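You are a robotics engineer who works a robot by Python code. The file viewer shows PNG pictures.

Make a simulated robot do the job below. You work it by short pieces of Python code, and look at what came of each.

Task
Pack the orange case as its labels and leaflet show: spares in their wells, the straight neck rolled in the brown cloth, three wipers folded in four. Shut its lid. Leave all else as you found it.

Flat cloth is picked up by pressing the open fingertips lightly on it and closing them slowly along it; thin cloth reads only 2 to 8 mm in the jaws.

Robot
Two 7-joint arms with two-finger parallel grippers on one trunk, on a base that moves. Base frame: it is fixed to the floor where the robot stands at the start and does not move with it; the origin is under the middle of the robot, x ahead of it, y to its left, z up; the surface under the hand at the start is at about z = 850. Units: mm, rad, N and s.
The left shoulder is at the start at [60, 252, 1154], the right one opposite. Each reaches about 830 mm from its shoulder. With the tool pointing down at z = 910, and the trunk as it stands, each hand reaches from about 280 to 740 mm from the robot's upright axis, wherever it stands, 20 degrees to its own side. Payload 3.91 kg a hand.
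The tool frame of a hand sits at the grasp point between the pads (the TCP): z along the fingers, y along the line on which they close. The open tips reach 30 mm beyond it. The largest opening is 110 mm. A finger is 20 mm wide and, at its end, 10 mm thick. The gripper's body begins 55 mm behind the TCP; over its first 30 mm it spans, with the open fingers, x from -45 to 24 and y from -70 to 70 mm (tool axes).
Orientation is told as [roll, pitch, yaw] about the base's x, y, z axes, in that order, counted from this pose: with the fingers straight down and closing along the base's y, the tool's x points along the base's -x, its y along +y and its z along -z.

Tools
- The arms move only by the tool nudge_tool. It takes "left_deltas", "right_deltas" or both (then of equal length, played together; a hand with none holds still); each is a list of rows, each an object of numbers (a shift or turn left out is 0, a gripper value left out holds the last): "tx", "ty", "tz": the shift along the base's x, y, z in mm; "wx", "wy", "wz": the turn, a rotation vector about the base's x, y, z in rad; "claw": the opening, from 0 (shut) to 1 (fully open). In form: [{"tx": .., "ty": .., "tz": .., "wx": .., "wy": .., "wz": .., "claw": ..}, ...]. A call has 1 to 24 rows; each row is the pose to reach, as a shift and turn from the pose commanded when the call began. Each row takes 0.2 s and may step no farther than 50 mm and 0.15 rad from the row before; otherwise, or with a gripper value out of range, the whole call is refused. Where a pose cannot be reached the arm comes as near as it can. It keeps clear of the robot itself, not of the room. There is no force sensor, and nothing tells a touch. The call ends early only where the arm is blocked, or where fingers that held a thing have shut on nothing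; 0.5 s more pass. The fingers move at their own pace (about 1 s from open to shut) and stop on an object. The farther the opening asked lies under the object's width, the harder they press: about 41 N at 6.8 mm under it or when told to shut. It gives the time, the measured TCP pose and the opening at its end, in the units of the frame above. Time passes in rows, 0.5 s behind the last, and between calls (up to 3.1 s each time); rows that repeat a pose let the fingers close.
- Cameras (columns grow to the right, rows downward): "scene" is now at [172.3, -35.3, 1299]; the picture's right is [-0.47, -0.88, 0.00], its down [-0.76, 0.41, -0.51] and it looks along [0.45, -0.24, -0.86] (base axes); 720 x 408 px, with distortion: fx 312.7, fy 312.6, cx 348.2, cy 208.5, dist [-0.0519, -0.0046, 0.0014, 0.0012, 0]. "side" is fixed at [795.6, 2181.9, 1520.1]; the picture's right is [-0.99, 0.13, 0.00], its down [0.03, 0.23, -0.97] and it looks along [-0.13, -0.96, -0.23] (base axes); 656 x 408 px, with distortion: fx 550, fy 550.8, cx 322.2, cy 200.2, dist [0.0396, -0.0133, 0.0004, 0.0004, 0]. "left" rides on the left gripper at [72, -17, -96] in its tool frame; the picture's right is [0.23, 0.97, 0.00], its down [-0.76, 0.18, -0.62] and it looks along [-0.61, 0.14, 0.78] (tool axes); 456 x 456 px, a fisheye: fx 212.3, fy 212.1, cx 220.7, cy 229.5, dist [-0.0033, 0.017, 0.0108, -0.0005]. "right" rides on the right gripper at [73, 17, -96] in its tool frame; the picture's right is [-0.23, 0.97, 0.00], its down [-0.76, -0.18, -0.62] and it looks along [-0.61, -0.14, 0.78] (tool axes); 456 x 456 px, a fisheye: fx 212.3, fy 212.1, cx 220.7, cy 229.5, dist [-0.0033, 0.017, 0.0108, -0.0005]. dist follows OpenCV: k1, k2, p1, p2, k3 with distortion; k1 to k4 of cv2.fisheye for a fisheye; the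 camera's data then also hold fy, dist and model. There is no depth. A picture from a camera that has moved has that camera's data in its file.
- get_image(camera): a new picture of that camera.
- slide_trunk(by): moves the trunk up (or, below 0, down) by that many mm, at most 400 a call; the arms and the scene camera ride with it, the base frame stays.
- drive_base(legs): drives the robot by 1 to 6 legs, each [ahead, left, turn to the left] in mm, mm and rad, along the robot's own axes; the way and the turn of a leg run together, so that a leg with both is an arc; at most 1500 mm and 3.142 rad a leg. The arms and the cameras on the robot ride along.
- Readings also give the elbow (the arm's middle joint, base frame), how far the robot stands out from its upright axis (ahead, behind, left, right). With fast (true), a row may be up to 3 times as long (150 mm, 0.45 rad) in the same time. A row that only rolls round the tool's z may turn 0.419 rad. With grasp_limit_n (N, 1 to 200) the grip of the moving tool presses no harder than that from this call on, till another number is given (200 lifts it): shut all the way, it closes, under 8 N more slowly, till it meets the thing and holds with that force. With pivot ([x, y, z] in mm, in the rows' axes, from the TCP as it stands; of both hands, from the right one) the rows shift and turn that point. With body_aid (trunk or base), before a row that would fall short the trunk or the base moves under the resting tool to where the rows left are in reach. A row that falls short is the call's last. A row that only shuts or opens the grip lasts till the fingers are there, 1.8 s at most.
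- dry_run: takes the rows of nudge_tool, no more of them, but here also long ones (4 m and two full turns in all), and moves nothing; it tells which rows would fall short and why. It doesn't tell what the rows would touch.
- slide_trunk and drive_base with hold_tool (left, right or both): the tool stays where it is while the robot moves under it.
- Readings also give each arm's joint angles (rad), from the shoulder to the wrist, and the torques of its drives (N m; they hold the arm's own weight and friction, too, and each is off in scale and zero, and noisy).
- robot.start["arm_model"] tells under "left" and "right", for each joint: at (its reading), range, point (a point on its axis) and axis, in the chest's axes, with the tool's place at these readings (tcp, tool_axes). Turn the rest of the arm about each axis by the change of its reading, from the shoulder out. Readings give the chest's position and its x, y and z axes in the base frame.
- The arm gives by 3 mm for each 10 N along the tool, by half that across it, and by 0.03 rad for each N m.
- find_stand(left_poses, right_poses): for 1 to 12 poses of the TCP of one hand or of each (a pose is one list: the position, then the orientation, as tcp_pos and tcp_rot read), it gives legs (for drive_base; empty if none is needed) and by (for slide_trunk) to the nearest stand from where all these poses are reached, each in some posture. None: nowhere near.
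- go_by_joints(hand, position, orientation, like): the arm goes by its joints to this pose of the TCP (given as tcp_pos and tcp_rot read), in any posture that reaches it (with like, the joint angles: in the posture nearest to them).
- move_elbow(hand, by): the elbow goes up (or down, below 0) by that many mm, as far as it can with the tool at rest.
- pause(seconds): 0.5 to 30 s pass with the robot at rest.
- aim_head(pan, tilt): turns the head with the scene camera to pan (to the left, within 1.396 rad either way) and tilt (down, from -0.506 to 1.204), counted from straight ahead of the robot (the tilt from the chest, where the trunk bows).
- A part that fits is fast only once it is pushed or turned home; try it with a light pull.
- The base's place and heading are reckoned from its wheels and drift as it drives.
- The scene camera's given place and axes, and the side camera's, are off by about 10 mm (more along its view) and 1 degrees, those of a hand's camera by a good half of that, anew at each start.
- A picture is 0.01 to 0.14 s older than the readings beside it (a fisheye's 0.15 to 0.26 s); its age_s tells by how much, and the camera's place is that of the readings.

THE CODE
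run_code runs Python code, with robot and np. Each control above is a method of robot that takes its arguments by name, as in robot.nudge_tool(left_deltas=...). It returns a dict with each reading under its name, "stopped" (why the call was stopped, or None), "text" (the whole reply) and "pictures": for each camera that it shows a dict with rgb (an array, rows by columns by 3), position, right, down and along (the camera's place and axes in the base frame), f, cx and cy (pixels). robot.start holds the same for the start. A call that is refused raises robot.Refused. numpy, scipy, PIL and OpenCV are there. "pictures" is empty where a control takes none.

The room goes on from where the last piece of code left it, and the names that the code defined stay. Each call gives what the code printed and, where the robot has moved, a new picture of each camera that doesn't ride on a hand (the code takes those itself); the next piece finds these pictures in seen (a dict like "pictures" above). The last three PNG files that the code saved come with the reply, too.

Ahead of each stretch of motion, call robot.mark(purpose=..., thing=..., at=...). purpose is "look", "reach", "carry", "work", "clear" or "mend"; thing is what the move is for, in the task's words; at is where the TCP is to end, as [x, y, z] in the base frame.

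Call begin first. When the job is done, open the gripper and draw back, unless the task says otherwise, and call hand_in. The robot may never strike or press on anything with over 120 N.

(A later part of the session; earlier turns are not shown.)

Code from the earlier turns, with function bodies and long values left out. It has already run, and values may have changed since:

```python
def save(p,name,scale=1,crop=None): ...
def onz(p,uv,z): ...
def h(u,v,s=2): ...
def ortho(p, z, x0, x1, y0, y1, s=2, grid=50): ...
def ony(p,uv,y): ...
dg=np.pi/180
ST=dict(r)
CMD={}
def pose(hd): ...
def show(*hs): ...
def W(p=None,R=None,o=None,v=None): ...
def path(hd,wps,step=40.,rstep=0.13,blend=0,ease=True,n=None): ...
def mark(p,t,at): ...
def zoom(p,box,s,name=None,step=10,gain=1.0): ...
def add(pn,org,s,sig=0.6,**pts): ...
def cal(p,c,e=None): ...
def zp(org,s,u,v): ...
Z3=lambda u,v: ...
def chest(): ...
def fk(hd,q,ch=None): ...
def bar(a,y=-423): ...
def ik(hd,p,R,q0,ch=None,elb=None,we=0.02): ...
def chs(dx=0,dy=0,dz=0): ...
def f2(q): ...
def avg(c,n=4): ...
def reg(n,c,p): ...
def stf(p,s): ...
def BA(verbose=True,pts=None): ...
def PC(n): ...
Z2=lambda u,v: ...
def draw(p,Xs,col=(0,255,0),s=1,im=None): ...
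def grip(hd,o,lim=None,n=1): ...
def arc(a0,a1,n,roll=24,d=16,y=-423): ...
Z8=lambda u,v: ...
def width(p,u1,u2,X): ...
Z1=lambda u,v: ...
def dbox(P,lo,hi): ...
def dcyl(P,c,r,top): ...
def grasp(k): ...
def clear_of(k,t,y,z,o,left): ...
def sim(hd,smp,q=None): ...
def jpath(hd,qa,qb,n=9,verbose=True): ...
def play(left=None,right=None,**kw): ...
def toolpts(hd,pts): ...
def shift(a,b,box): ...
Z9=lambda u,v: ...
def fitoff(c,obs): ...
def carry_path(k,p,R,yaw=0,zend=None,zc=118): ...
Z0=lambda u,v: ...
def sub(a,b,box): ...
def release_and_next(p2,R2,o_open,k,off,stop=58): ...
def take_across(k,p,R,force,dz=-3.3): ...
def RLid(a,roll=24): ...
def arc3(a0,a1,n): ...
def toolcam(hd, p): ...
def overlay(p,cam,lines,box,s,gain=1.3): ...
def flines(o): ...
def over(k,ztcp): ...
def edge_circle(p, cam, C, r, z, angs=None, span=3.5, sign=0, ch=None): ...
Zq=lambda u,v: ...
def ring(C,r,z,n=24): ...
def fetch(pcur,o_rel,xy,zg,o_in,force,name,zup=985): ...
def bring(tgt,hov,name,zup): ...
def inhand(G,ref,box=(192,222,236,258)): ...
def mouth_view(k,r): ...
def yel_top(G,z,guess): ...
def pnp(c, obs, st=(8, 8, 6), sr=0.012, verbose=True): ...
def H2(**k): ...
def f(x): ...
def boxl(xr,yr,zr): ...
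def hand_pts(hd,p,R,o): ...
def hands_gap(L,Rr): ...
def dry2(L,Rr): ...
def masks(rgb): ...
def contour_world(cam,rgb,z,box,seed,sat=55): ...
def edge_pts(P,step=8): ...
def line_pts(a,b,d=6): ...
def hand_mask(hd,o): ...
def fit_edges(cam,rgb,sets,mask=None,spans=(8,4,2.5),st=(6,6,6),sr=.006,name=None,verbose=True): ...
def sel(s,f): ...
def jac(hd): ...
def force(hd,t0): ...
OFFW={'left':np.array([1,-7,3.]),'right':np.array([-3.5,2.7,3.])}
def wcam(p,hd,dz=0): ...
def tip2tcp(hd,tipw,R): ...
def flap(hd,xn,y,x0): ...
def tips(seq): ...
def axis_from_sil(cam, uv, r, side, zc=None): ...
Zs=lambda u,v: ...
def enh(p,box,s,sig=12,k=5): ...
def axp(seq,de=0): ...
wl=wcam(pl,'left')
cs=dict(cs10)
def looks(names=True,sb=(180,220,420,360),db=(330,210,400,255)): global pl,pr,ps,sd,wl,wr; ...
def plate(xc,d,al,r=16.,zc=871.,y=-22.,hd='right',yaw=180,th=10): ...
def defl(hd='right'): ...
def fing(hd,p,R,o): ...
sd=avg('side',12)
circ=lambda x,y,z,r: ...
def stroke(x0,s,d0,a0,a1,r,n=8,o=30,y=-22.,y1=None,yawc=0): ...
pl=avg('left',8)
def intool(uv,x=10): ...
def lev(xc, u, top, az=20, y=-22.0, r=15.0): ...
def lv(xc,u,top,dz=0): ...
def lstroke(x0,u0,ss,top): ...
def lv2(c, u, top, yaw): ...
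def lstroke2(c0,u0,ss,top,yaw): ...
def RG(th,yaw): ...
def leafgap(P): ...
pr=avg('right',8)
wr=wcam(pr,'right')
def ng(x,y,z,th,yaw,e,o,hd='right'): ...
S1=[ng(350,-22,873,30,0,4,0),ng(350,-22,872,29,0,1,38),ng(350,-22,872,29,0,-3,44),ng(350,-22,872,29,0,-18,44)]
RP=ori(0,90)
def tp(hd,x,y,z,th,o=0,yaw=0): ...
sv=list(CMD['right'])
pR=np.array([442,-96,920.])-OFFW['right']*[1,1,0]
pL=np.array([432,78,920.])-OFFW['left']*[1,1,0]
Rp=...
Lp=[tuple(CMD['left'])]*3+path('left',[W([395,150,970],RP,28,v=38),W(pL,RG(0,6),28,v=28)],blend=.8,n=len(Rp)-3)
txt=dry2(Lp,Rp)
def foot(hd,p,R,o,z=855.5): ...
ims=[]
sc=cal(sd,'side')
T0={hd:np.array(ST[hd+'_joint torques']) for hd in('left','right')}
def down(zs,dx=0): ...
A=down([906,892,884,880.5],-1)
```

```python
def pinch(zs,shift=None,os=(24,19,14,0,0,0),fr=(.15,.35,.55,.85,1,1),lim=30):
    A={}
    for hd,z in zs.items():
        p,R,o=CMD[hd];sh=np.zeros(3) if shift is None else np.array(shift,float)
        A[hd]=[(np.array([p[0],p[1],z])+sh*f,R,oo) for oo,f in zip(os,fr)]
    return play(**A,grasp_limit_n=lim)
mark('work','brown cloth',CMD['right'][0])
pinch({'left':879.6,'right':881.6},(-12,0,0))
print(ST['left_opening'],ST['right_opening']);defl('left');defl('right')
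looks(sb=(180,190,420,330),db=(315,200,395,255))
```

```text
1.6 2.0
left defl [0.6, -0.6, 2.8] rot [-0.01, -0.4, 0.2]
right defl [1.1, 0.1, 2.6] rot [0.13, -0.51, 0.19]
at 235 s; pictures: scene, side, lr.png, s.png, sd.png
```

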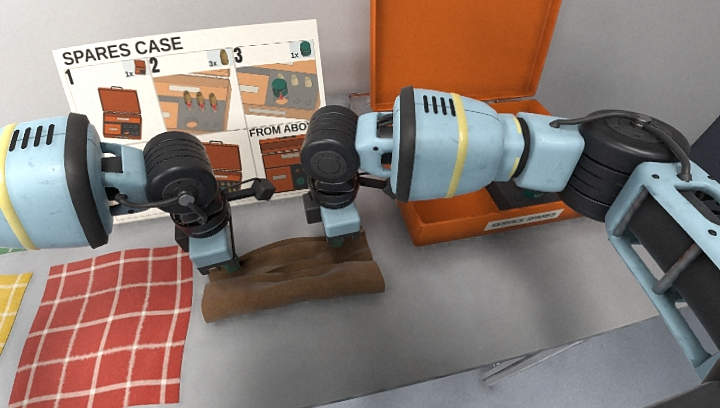

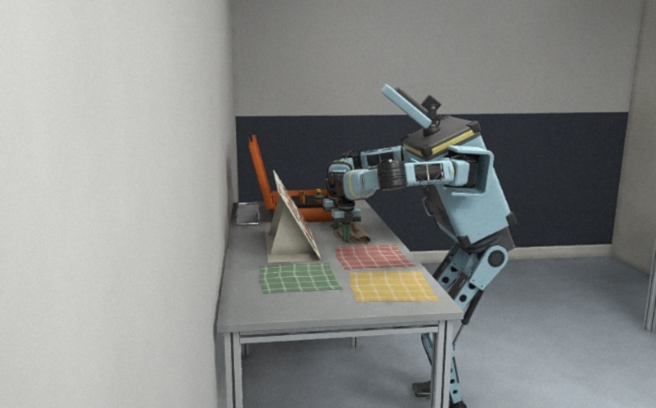

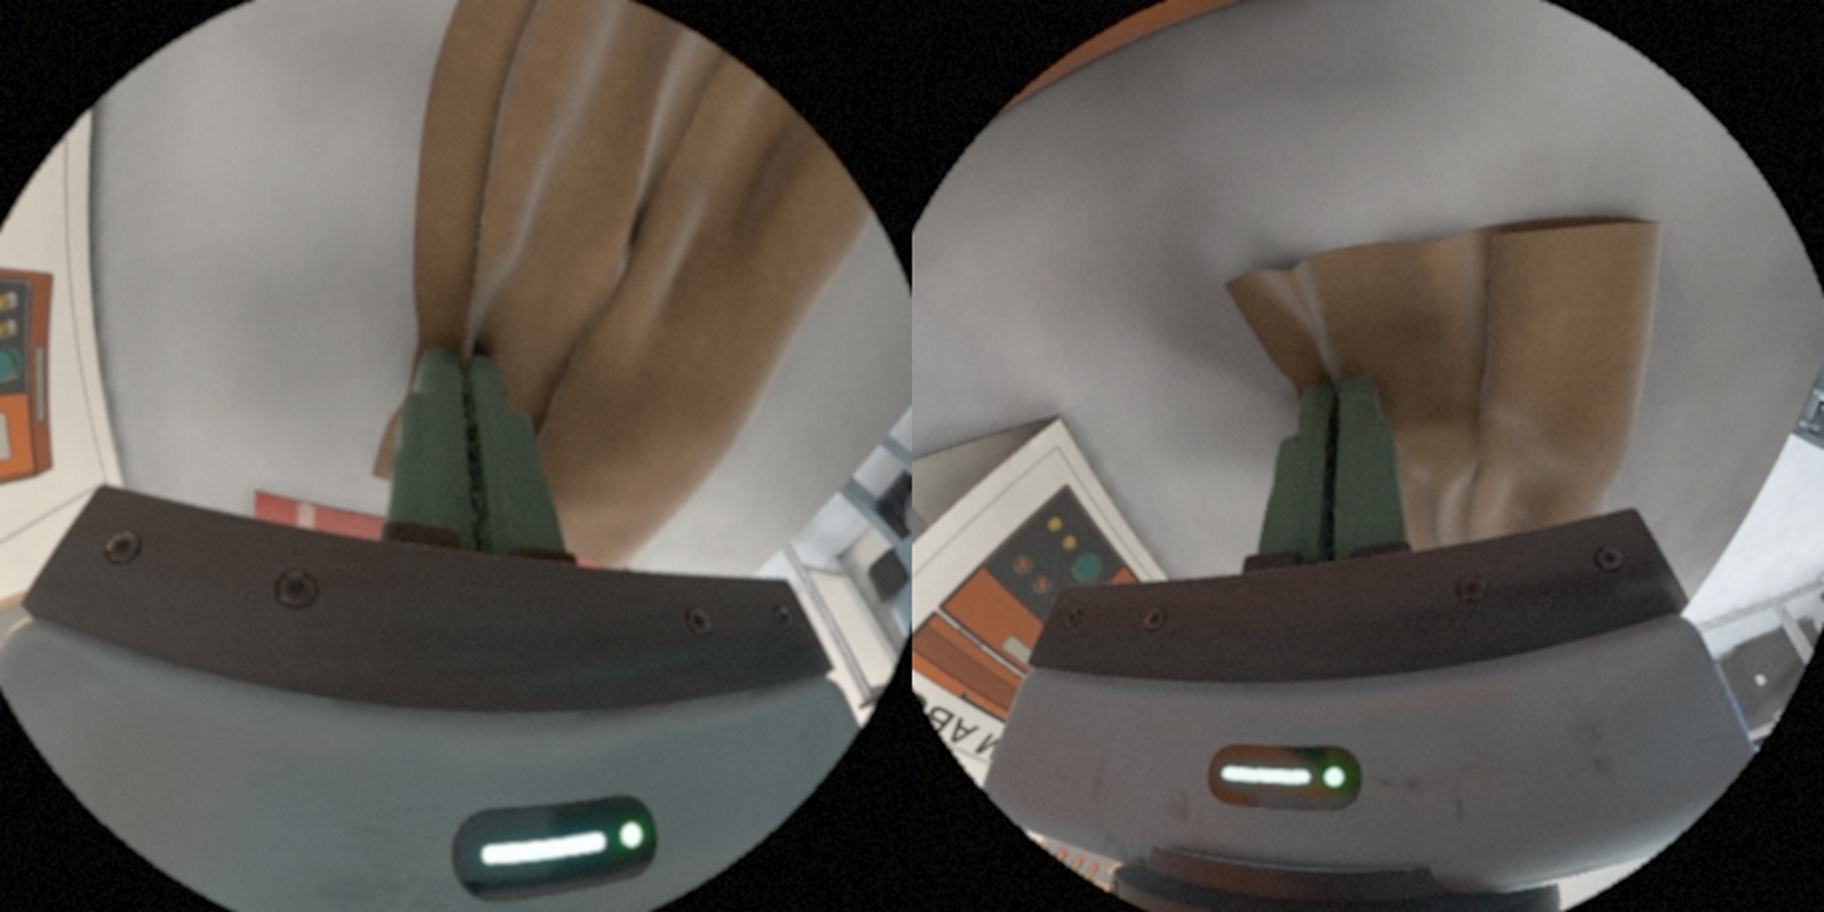

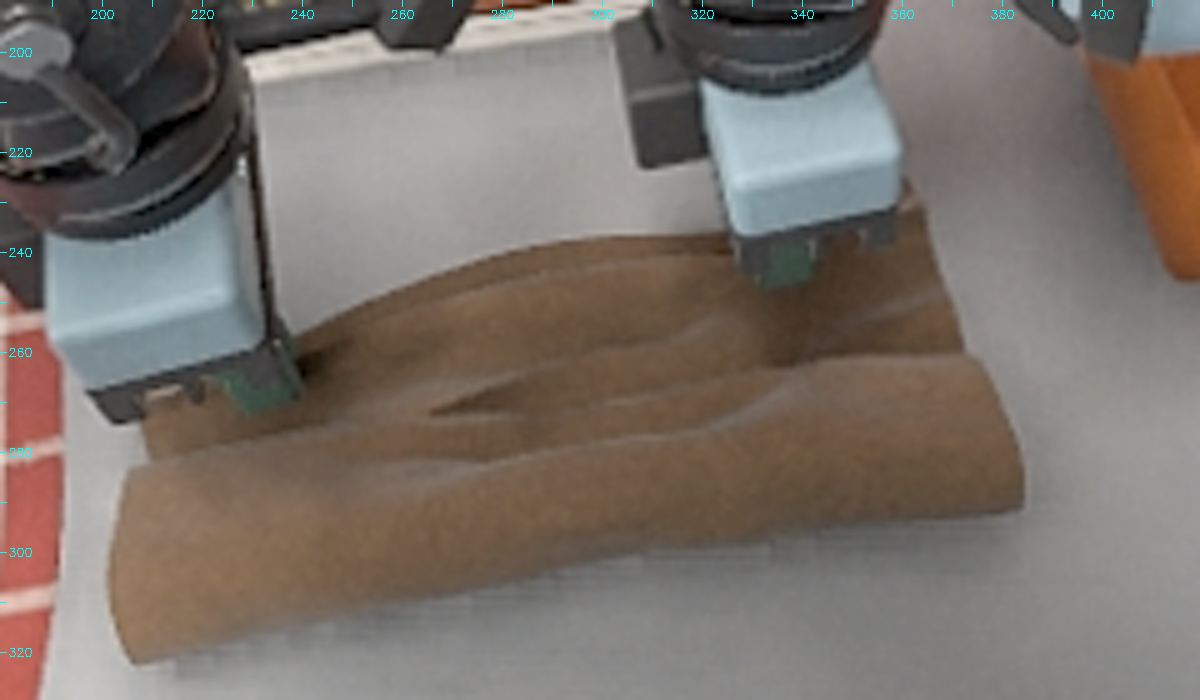

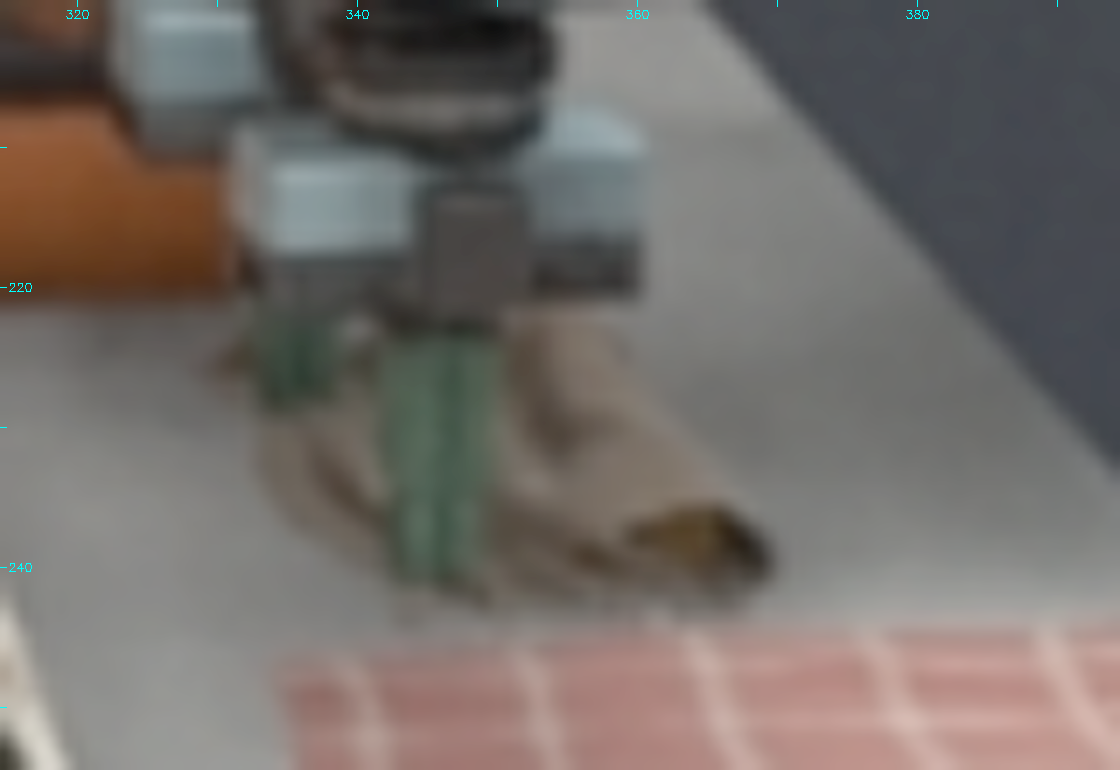

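```python
A={}
for hd,y,x0,yaw0,oz in(('left',78,420,6,3.),('right',-96,430,2,1.3)):
    OFFW[hd][2]=oz
    L=x0-346.;S=[]
    for ph,th,sl in[(8,0,1),(22,0,3),(40,0,4),(60,-3,4),(80,-9,4),(100,-16,4),(118,-24,4),(135,-32,3),(150,-40,2),(163,-47,1),(174,-53,0),(181,-56,0)]:
        a=ph*dg;r=17+5*min(1,ph/90);ell=L-20*a-sl
        P=np.array([346+3*min(1,ph/60),855.5+r])+r*np.array([np.sin(a),-np.cos(a)])+ell*np.array([np.cos(a),np.sin(a)])
        S.append(tp(hd,P[0],y,P[1],th,0,yaw0*(1-ph/181)))
        print(hd,ph,P.round(),end='; ')
    A[hd]=S;print()
txt=dry2(A['left'],A['right']);print(txt,hands_gap(A['left'],A['right']))
if 'every row' in txt:
    mark('work','roll the straight neck in the brown cloth',A['right'][-1][0])
    play(**A);print(ST['left_opening'],ST['right_opening']);defl('left');defl('right')
    looks(sb=(180,190,420,330),db=(325,200,405,255))
```

```text
left 8 [418. 865.]; left 22 [413. 881.]; left 40 [403. 896.]; left 60 [391. 908.]; left 80 [377. 915.]; left 100 [365. 916.]; left 118 [355. 913.]; left 135 [348. 910.]; left 150 [343. 906.]; left 163 [340. 903.]; left 174 [338. 901.]; left 181 [338. 899.]; 
right 8 [428. 867.]; right 22 [422. 884.]; right 40 [411. 902.]; right 60 [396. 917.]; right 80 [379. 925.]; right 100 [363. 926.]; right 118 [350. 922.]; right 135 [341. 917.]; right 150 [334. 911.]; right 163 [330. 906.]; right 174 [328. 902.]; right 181 [328. 899.]; 
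left hand would fall short: row 10, 11, 12 (row 10: joint 4 at its end (1 is at the shoulder); short by 7.0 mm and 0.105 rad; the last pose is in reach with the trunk moved by 50.0 mm; with body_aid the robot looks for a place from which the rows are in reach) [29, 29, 28, 27, 26, 26, 26, 26, 26, 26, 27, 28]
at 235 s; pictures: scene, side
```

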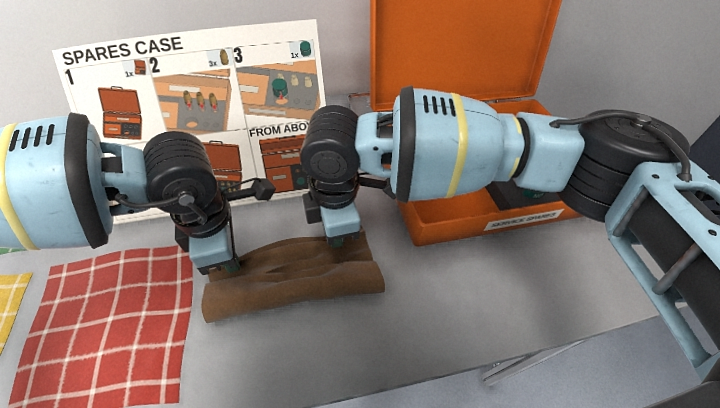

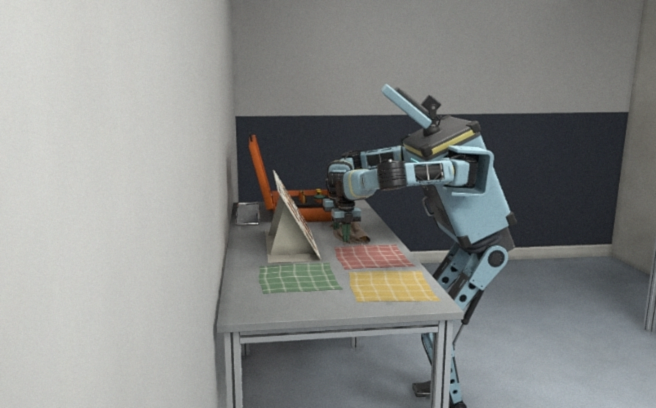

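```python
A={};B={}
for hd,y,x0,yaw0,k in(('left',78,420,6,.6),('right',-96,430,2,.7)):
    L=x0-346.;S=[]
    for ph,th,sl in[(8,0,1),(22,0,3),(40,0,4),(60,-3,4),(80,-9,4),(100,-16,4),(118,-24,4),(135,-32,3),(150,-40,2),(163,-47,1),(174,-53,0),(181,-56,-1)]:
        a=ph*dg;r=17+4.3*min(1,ph/90);ell=L-20*a-sl
        P=np.array([346+3*min(1,ph/60),855.5+r])+r*np.array([np.sin(a),-np.cos(a)])+ell*np.array([np.cos(a),np.sin(a)])
        S.append(tp(hd,P[0],y,P[1],th*k,0,yaw0*(1-ph/181)))
    A[hd]=S
    B[hd]=[tp(hd,P[0]-8,y,P[1]+12,th*k*.9,18),tp(hd,P[0]-10,y,P[1]+40,th*k*.5,24)]
txt=dry2(A['left']+B['left'],A['right']+B['right']);print(txt,hands_gap(A['left'],A['right']))
if 'every row' in txt:
    mark('work','roll the straight neck in the brown cloth',A['right'][-1][0])
    play(**A);print(ST['left_opening'],ST['right_opening']);defl('left');defl('right')
    looks(sb=(180,200,420,340),db=(325,200,405,255))
```

```text
every row is in reach [29, 29, 28, 27, 27, 26, 27, 27, 27, 27, 27, 27]
1.6 2.0
left defl [0.2, -0.4, 0.6] rot [0.06, -0.09, 0.01]
right defl [0.7, 0.0, 0.0] rot [0.11, 0.01, 0.01]
at 238 s; pictures: scene, side, lr.png, s.png, sd.png
```

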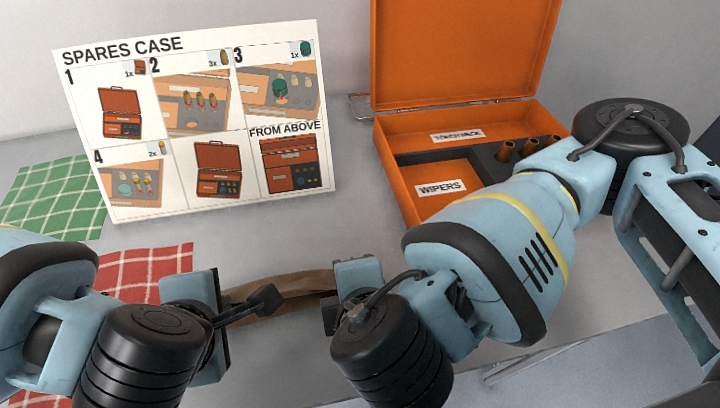

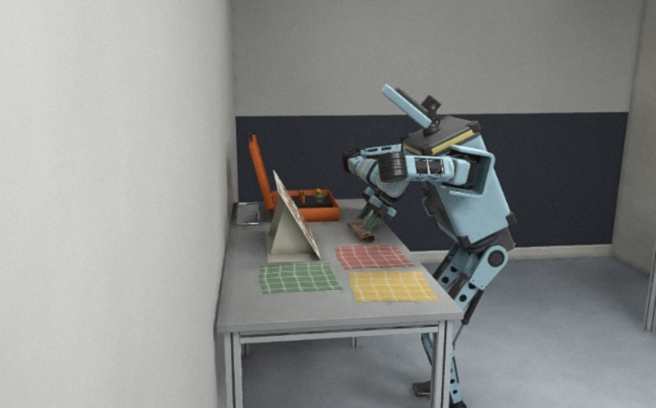

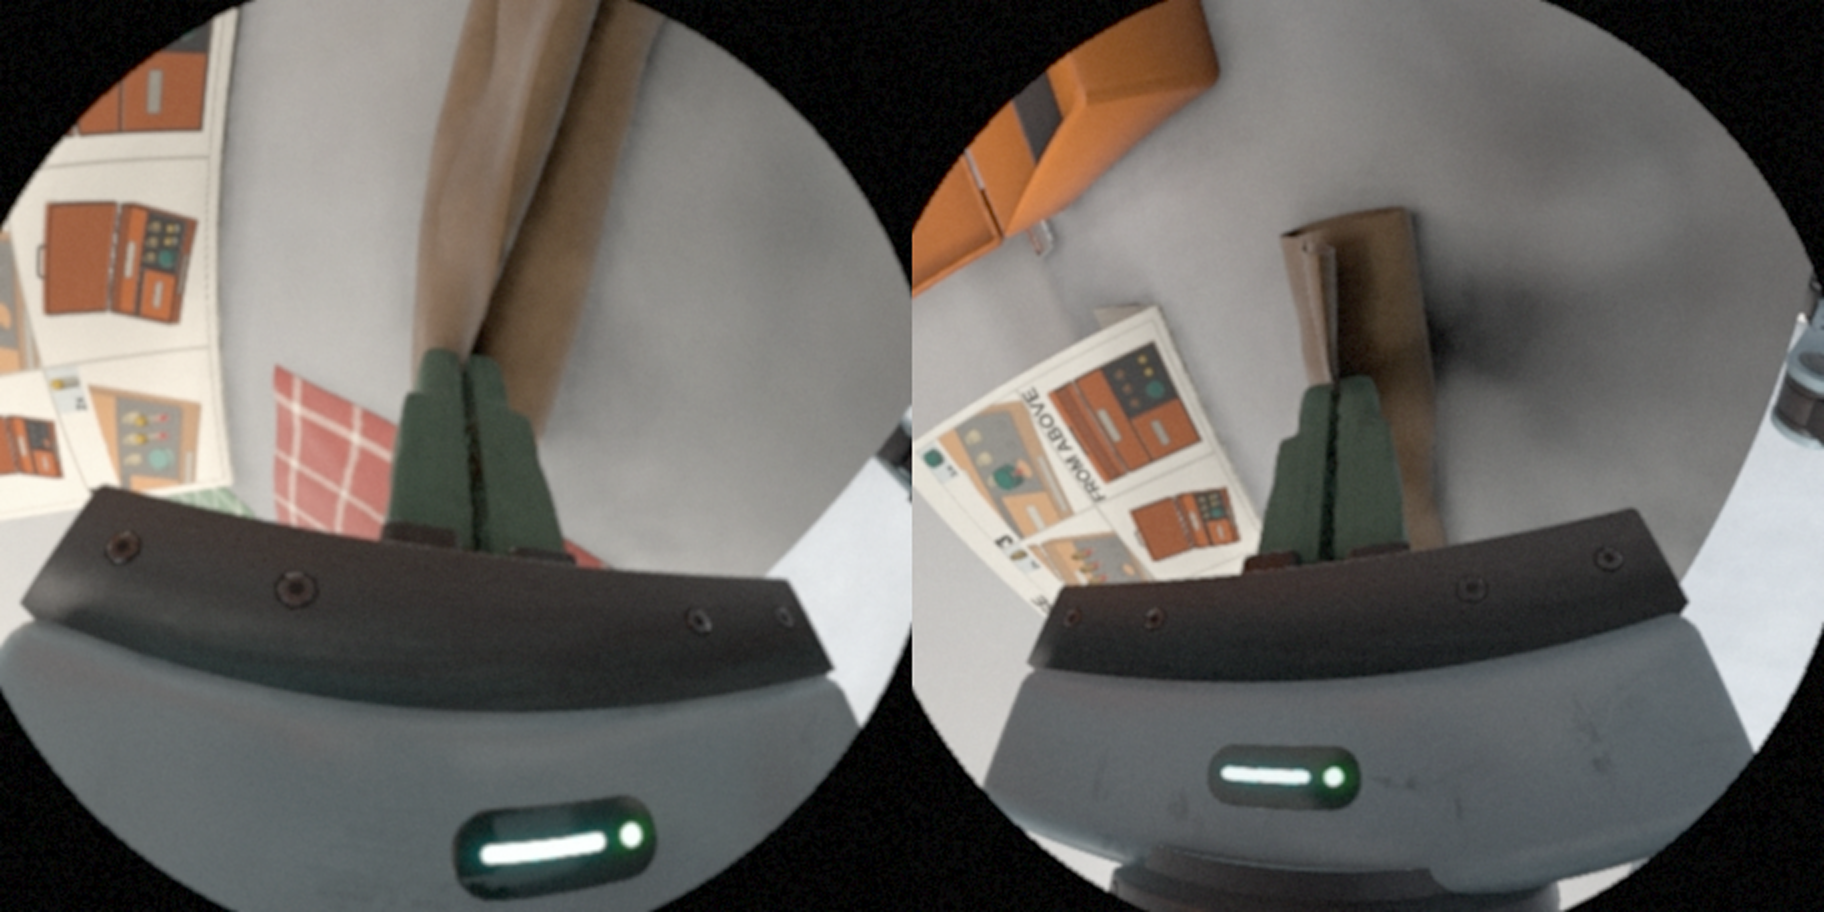

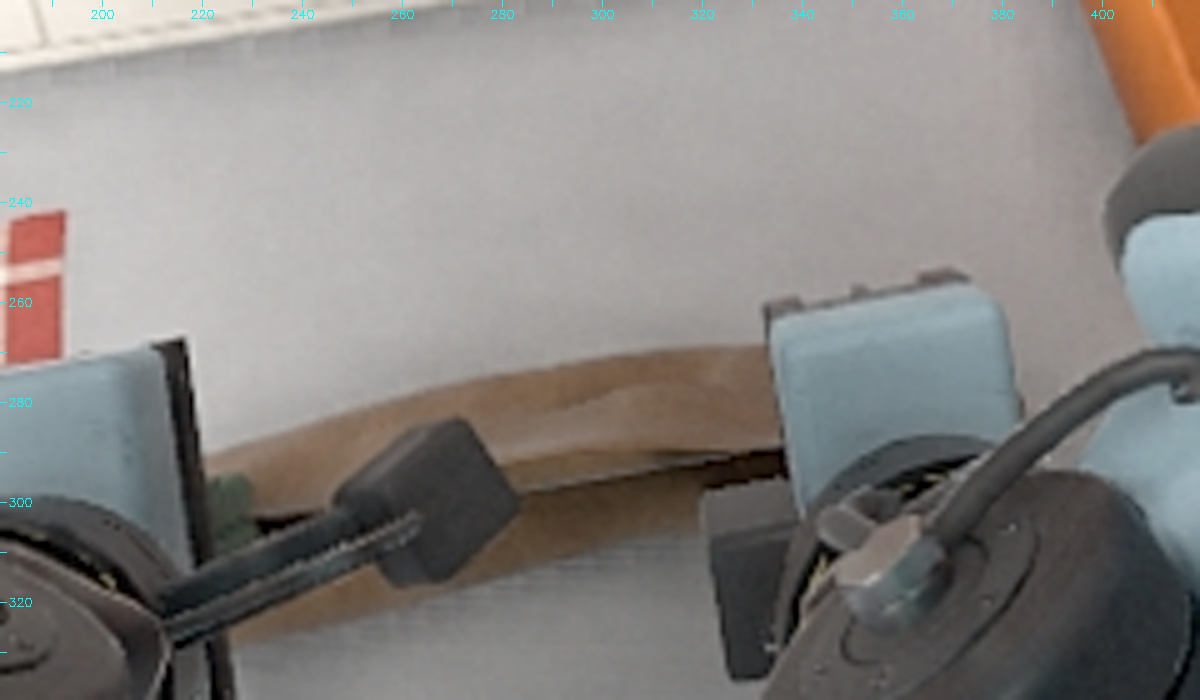

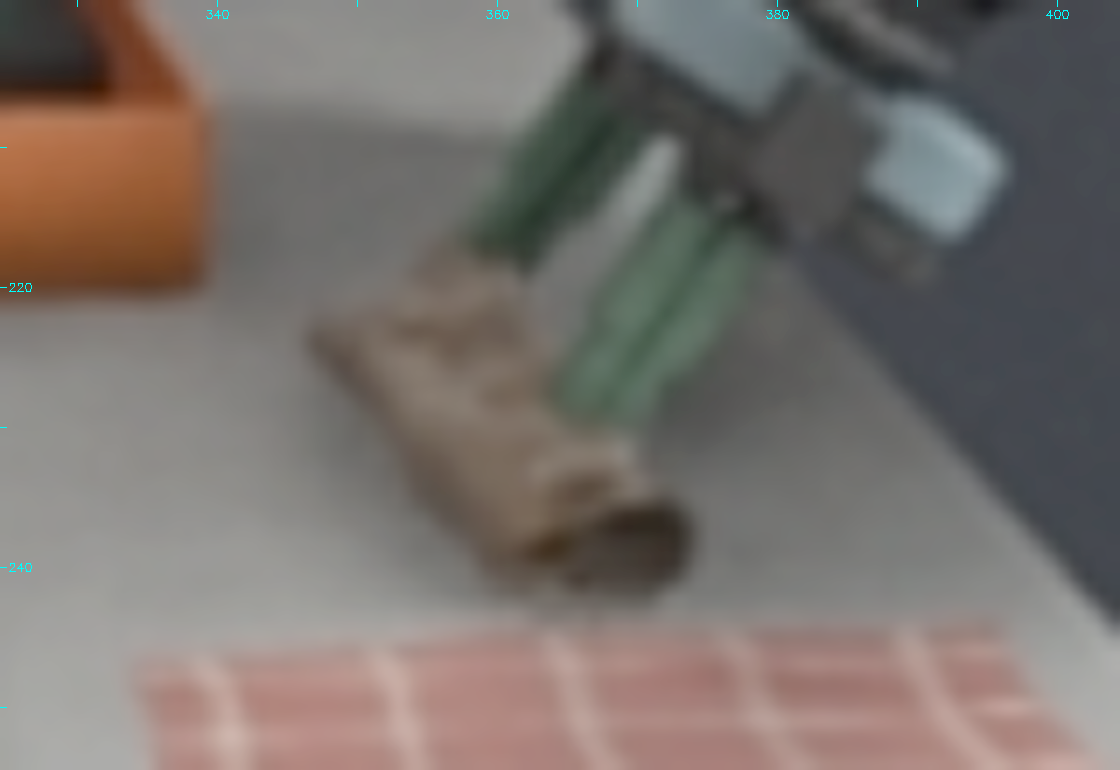

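```python
B={}
for hd,y,x,k in(('left',78,337,.6),('right',-96,327,.7)):
    th=-56*k
    B[hd]=[tp(hd,x-1,y,899,th,12),tp(hd,x-5,y,899.5,th,18),tp(hd,x-12,y,901,th*.95,18),tp(hd,x-20,y,906,th*.85,18),tp(hd,x-24,y,920,th*.7,18),tp(hd,x-20,y+(15 if hd=='left' else 0),945,th*.5,24)]
txt=dry2(B['left'],B['right']);print(txt)
if 'every row' in txt:
    mark('clear','brown cloth',B['right'][-1][0])
    play(**B,grasp_limit_n=200);print(ST['left_opening'],ST['right_opening'])
    looks(sb=(180,220,420,360),db=(325,200,405,255))
```

```text
every row is in reach
23.8 23.8
at 240 s; pictures: scene, side, lr.png, s.png, sd.png
```

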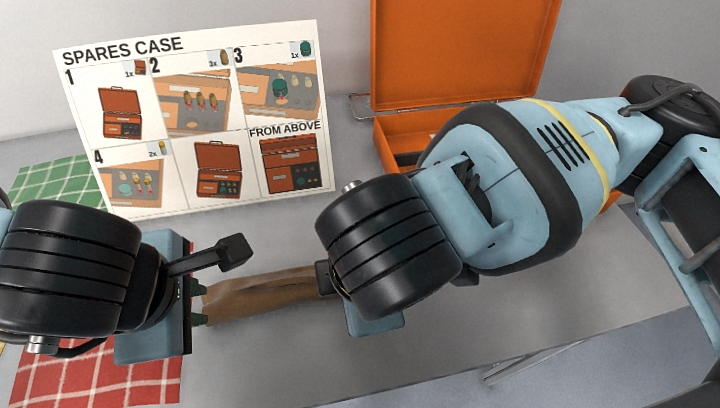

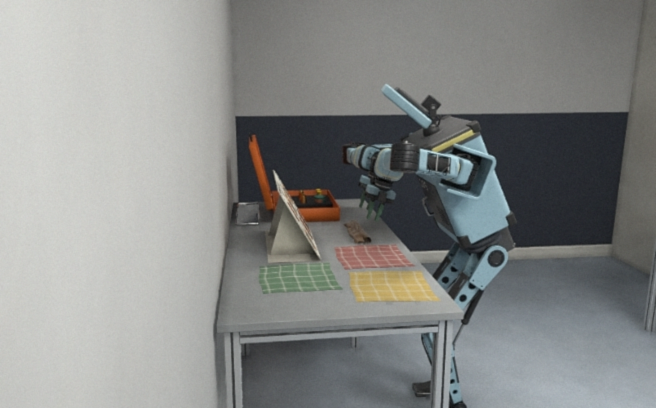

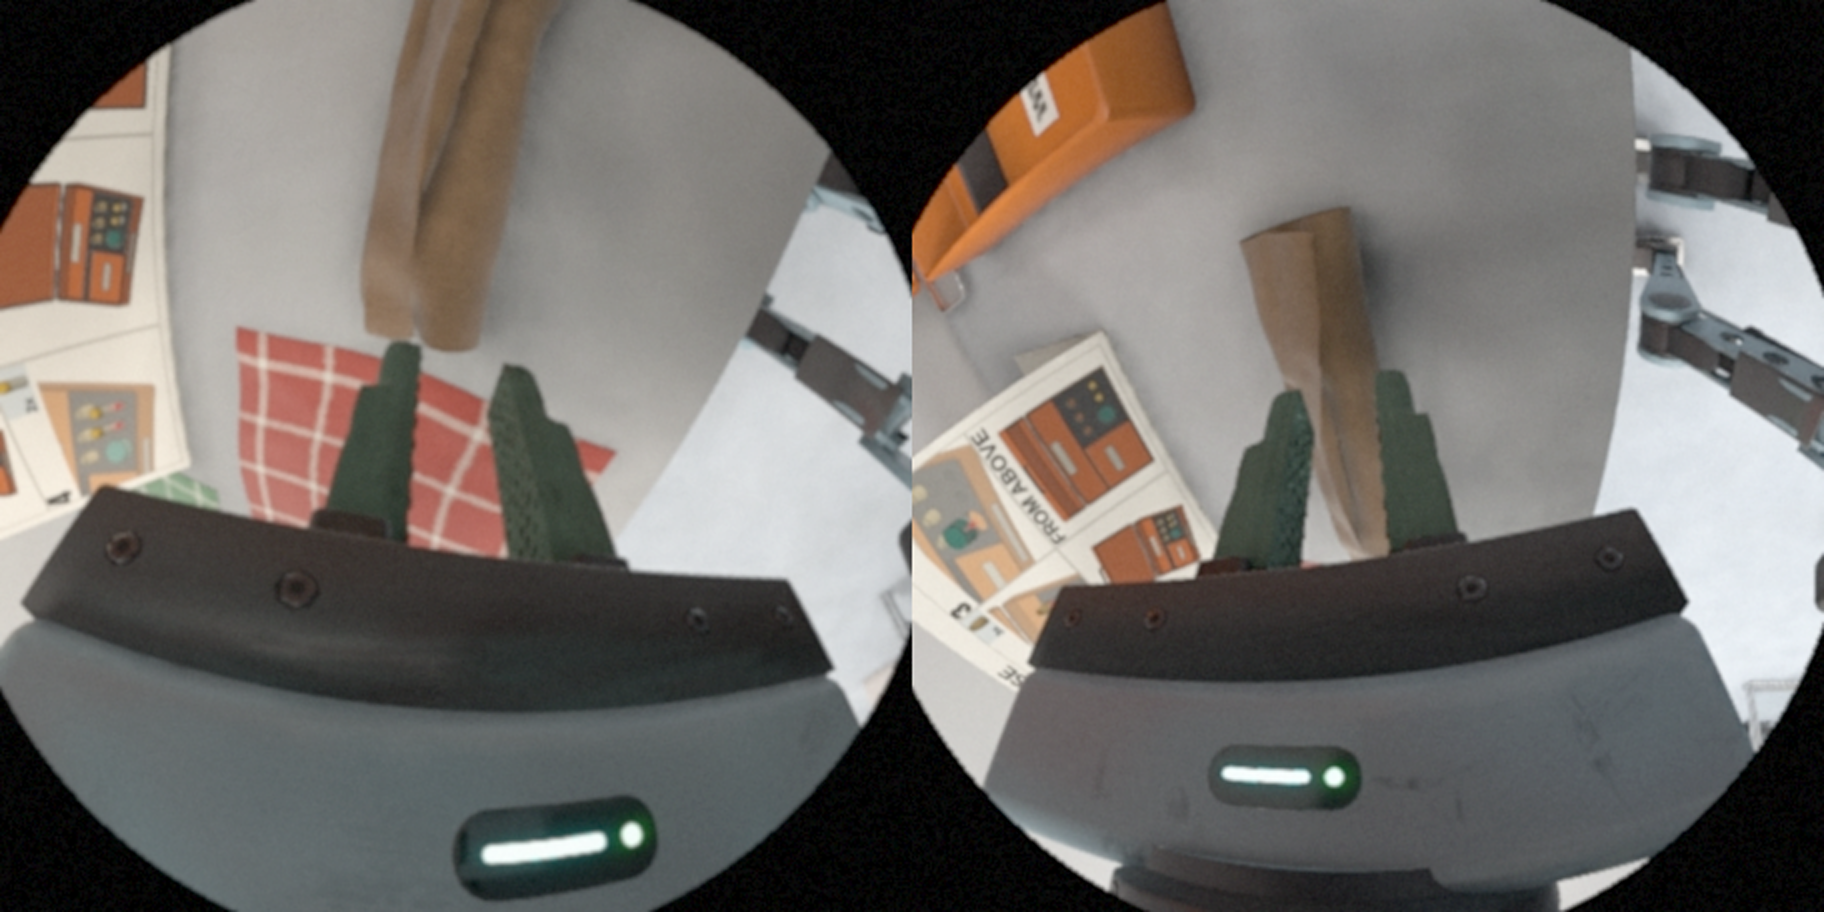

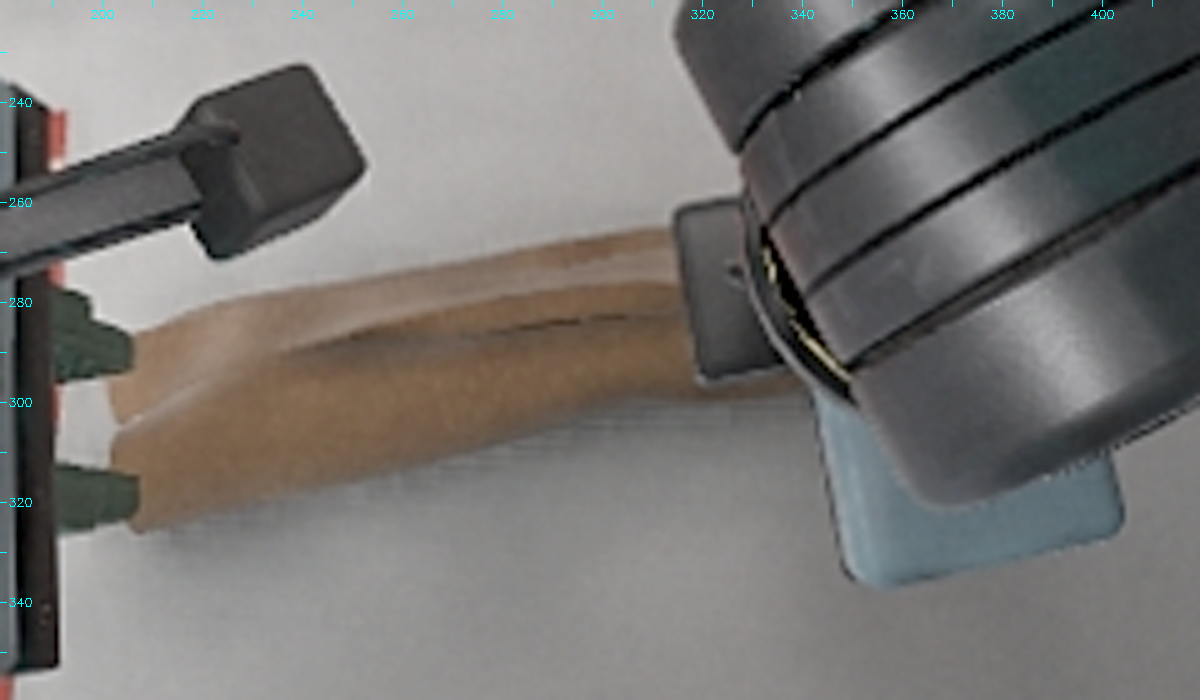

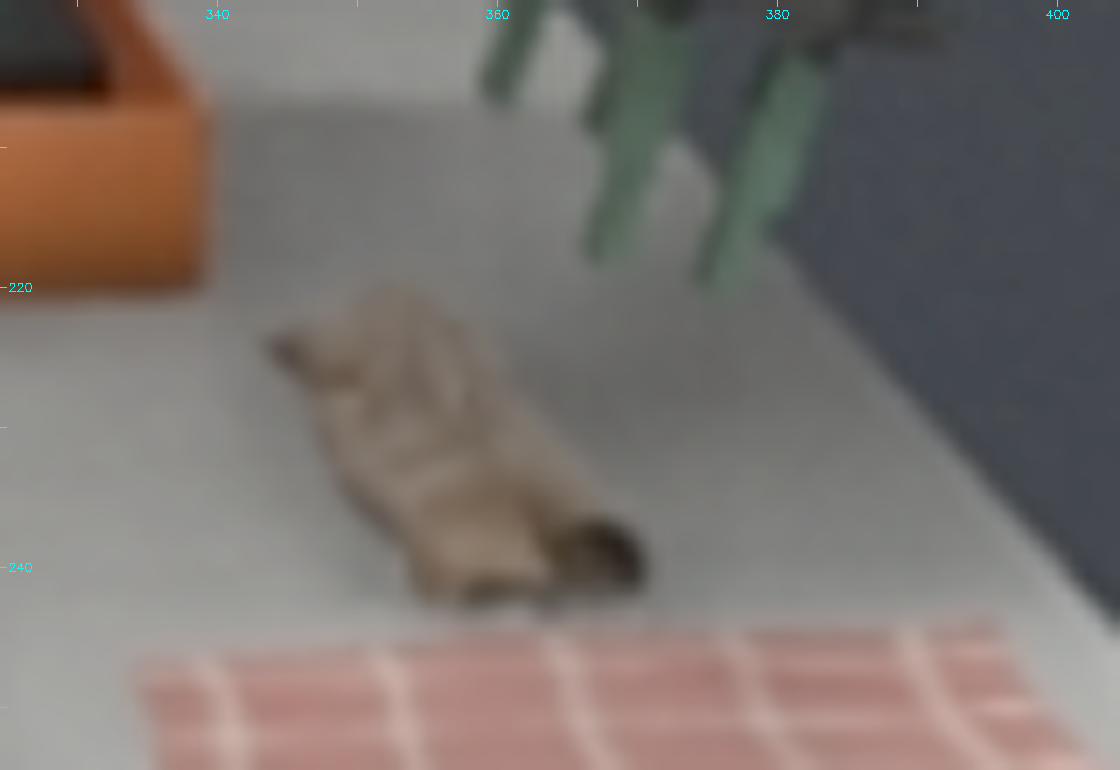

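```python
pl=avg('left',10);pr=avg('right',10);ps=avg('scene',4)
zoom(pl,(160,0,300,190),5,'l.png',gain=1.5);zoom(pr,(140,90,260,290),5,'r.png',gain=1.6)
o1=ortho(wcam(pl,'left'),880,290,420,-170,150,3.5);o2=ortho(wcam(pr,'right'),880,290,420,-170,150,3.5);o3=ortho(dict(cs,rgb=ps['rgb']),880,290,420,-170,150,3.5)
save((255*(np.vstack([o1,o2,o3])/255.)**(1/1.4)).astype(np.uint8),'o.png')
```

```text
at 240 s; pictures: l.png, r.png, o.png
```

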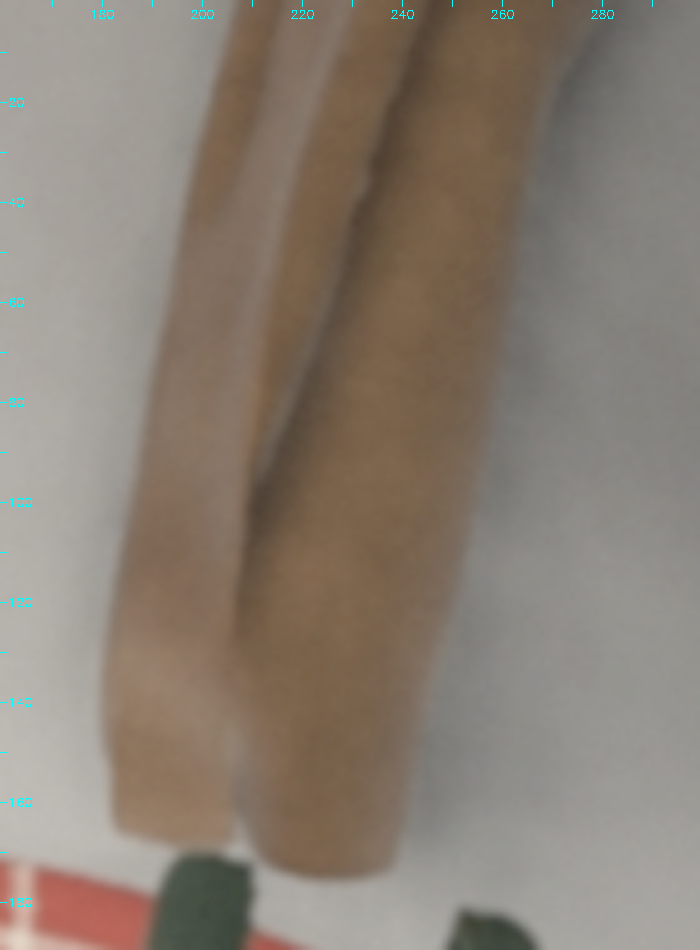

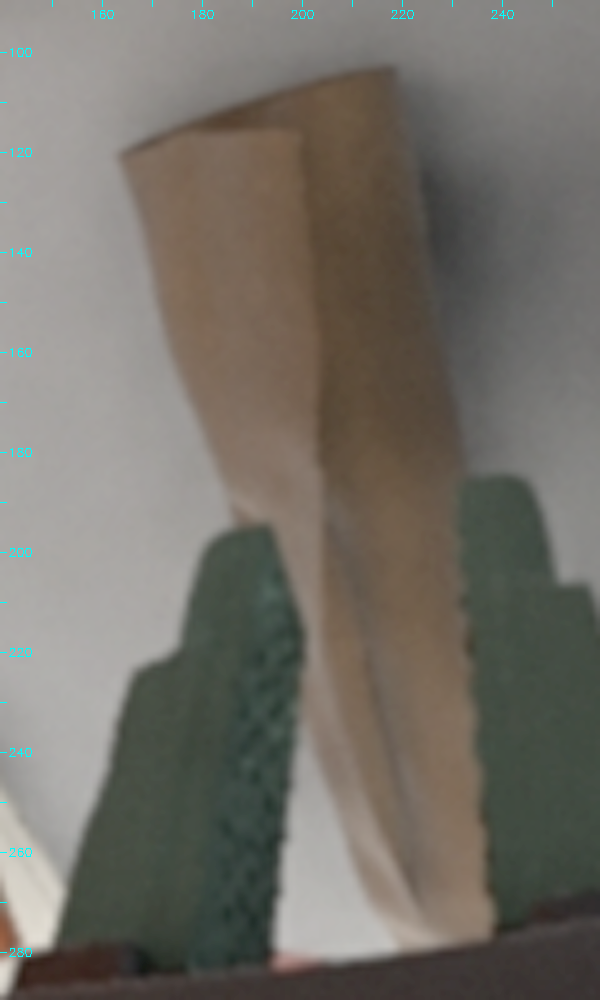

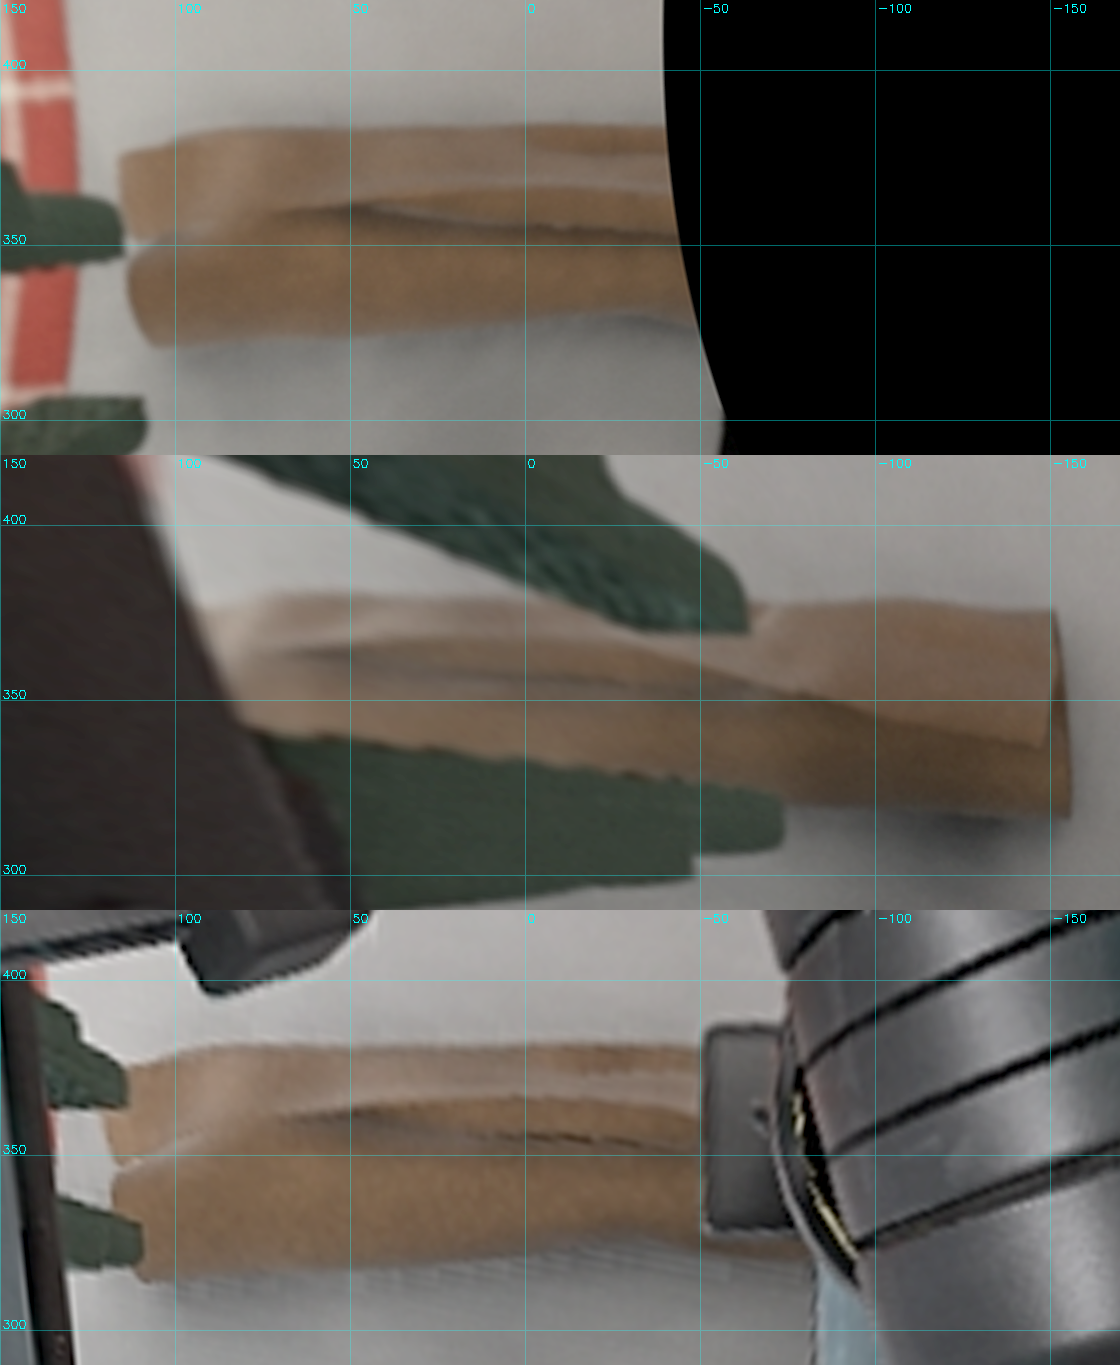

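```python
PL=[(335,920,-12,10),(350,899,-8,4),(362,891,-4,4),(372,883,0,4),(381,872,0,4),(393,865,0,4),(411,862,0,4),(430,861,0,4),(446,863,0,4),(450,885,-3,14),(425,915,-10,32)]
PR=[(330,918,-14,10),(348,896,-9,4),(361,886,-4,4),(371,878,0,4),(381,869,0,4),(393,864,0,4),(412,861.5,0,4),(433,860.5,0,4),(452,863,0,4),(455,885,-3,14),(428,915,-10,32)]
A={'left':[tp('left',x,74,z,th,o) for x,z,th,o in PL],'right':[tp('right',x,-88,z,th,o) for x,z,th,o in PR]}
txt=dry2(A['left'],A['right']);print(txt,hands_gap(A['left'],A['right']))
if 'every row' in txt:
    mark('mend','brown cloth',A['right'][-1][0])
    play(**A);show()
    looks(sb=(180,200,420,340),db=(315,200,395,255))
```

```text
every row is in reach [19, 20, 21, 21, 21, 20, 19, 19, 18, 18, 19]
left pos [418.6, 81.4, 942.1] rot [-0.174, 0.002, 1.569] open 32.4 elb [297.9, 366.0, 1212.0] 
   q [2.238, 0.532, -1.916, 1.946, -1.646, 1.255, -0.148] tq [16.67, 3.19, 7.59, -1.2, 0.17, -0.48, -0.5] 
   cmd [418.8  81.  941.5]
right pos [426.5, -88.8, 943.6] rot [-0.175, 0.002, 1.573] open 31.6 elb [314.1, -387.0, 1129.0] 
   q [1.93, 0.407, -1.545, 1.82, 1.326, -1.557, -0.166] tq [16.28, -0.76, 9.28, 0.66, -0.13, -0.13, -0.03] 
   cmd [426.8 -89.5 943.2]
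t 243.8 stopped None base [-58.0, -29.6, -0.007] chest [-18.5, -28.9, 1161.9]
at 244 s; pictures: scene, side, lr.png, s.png, sd.png
```

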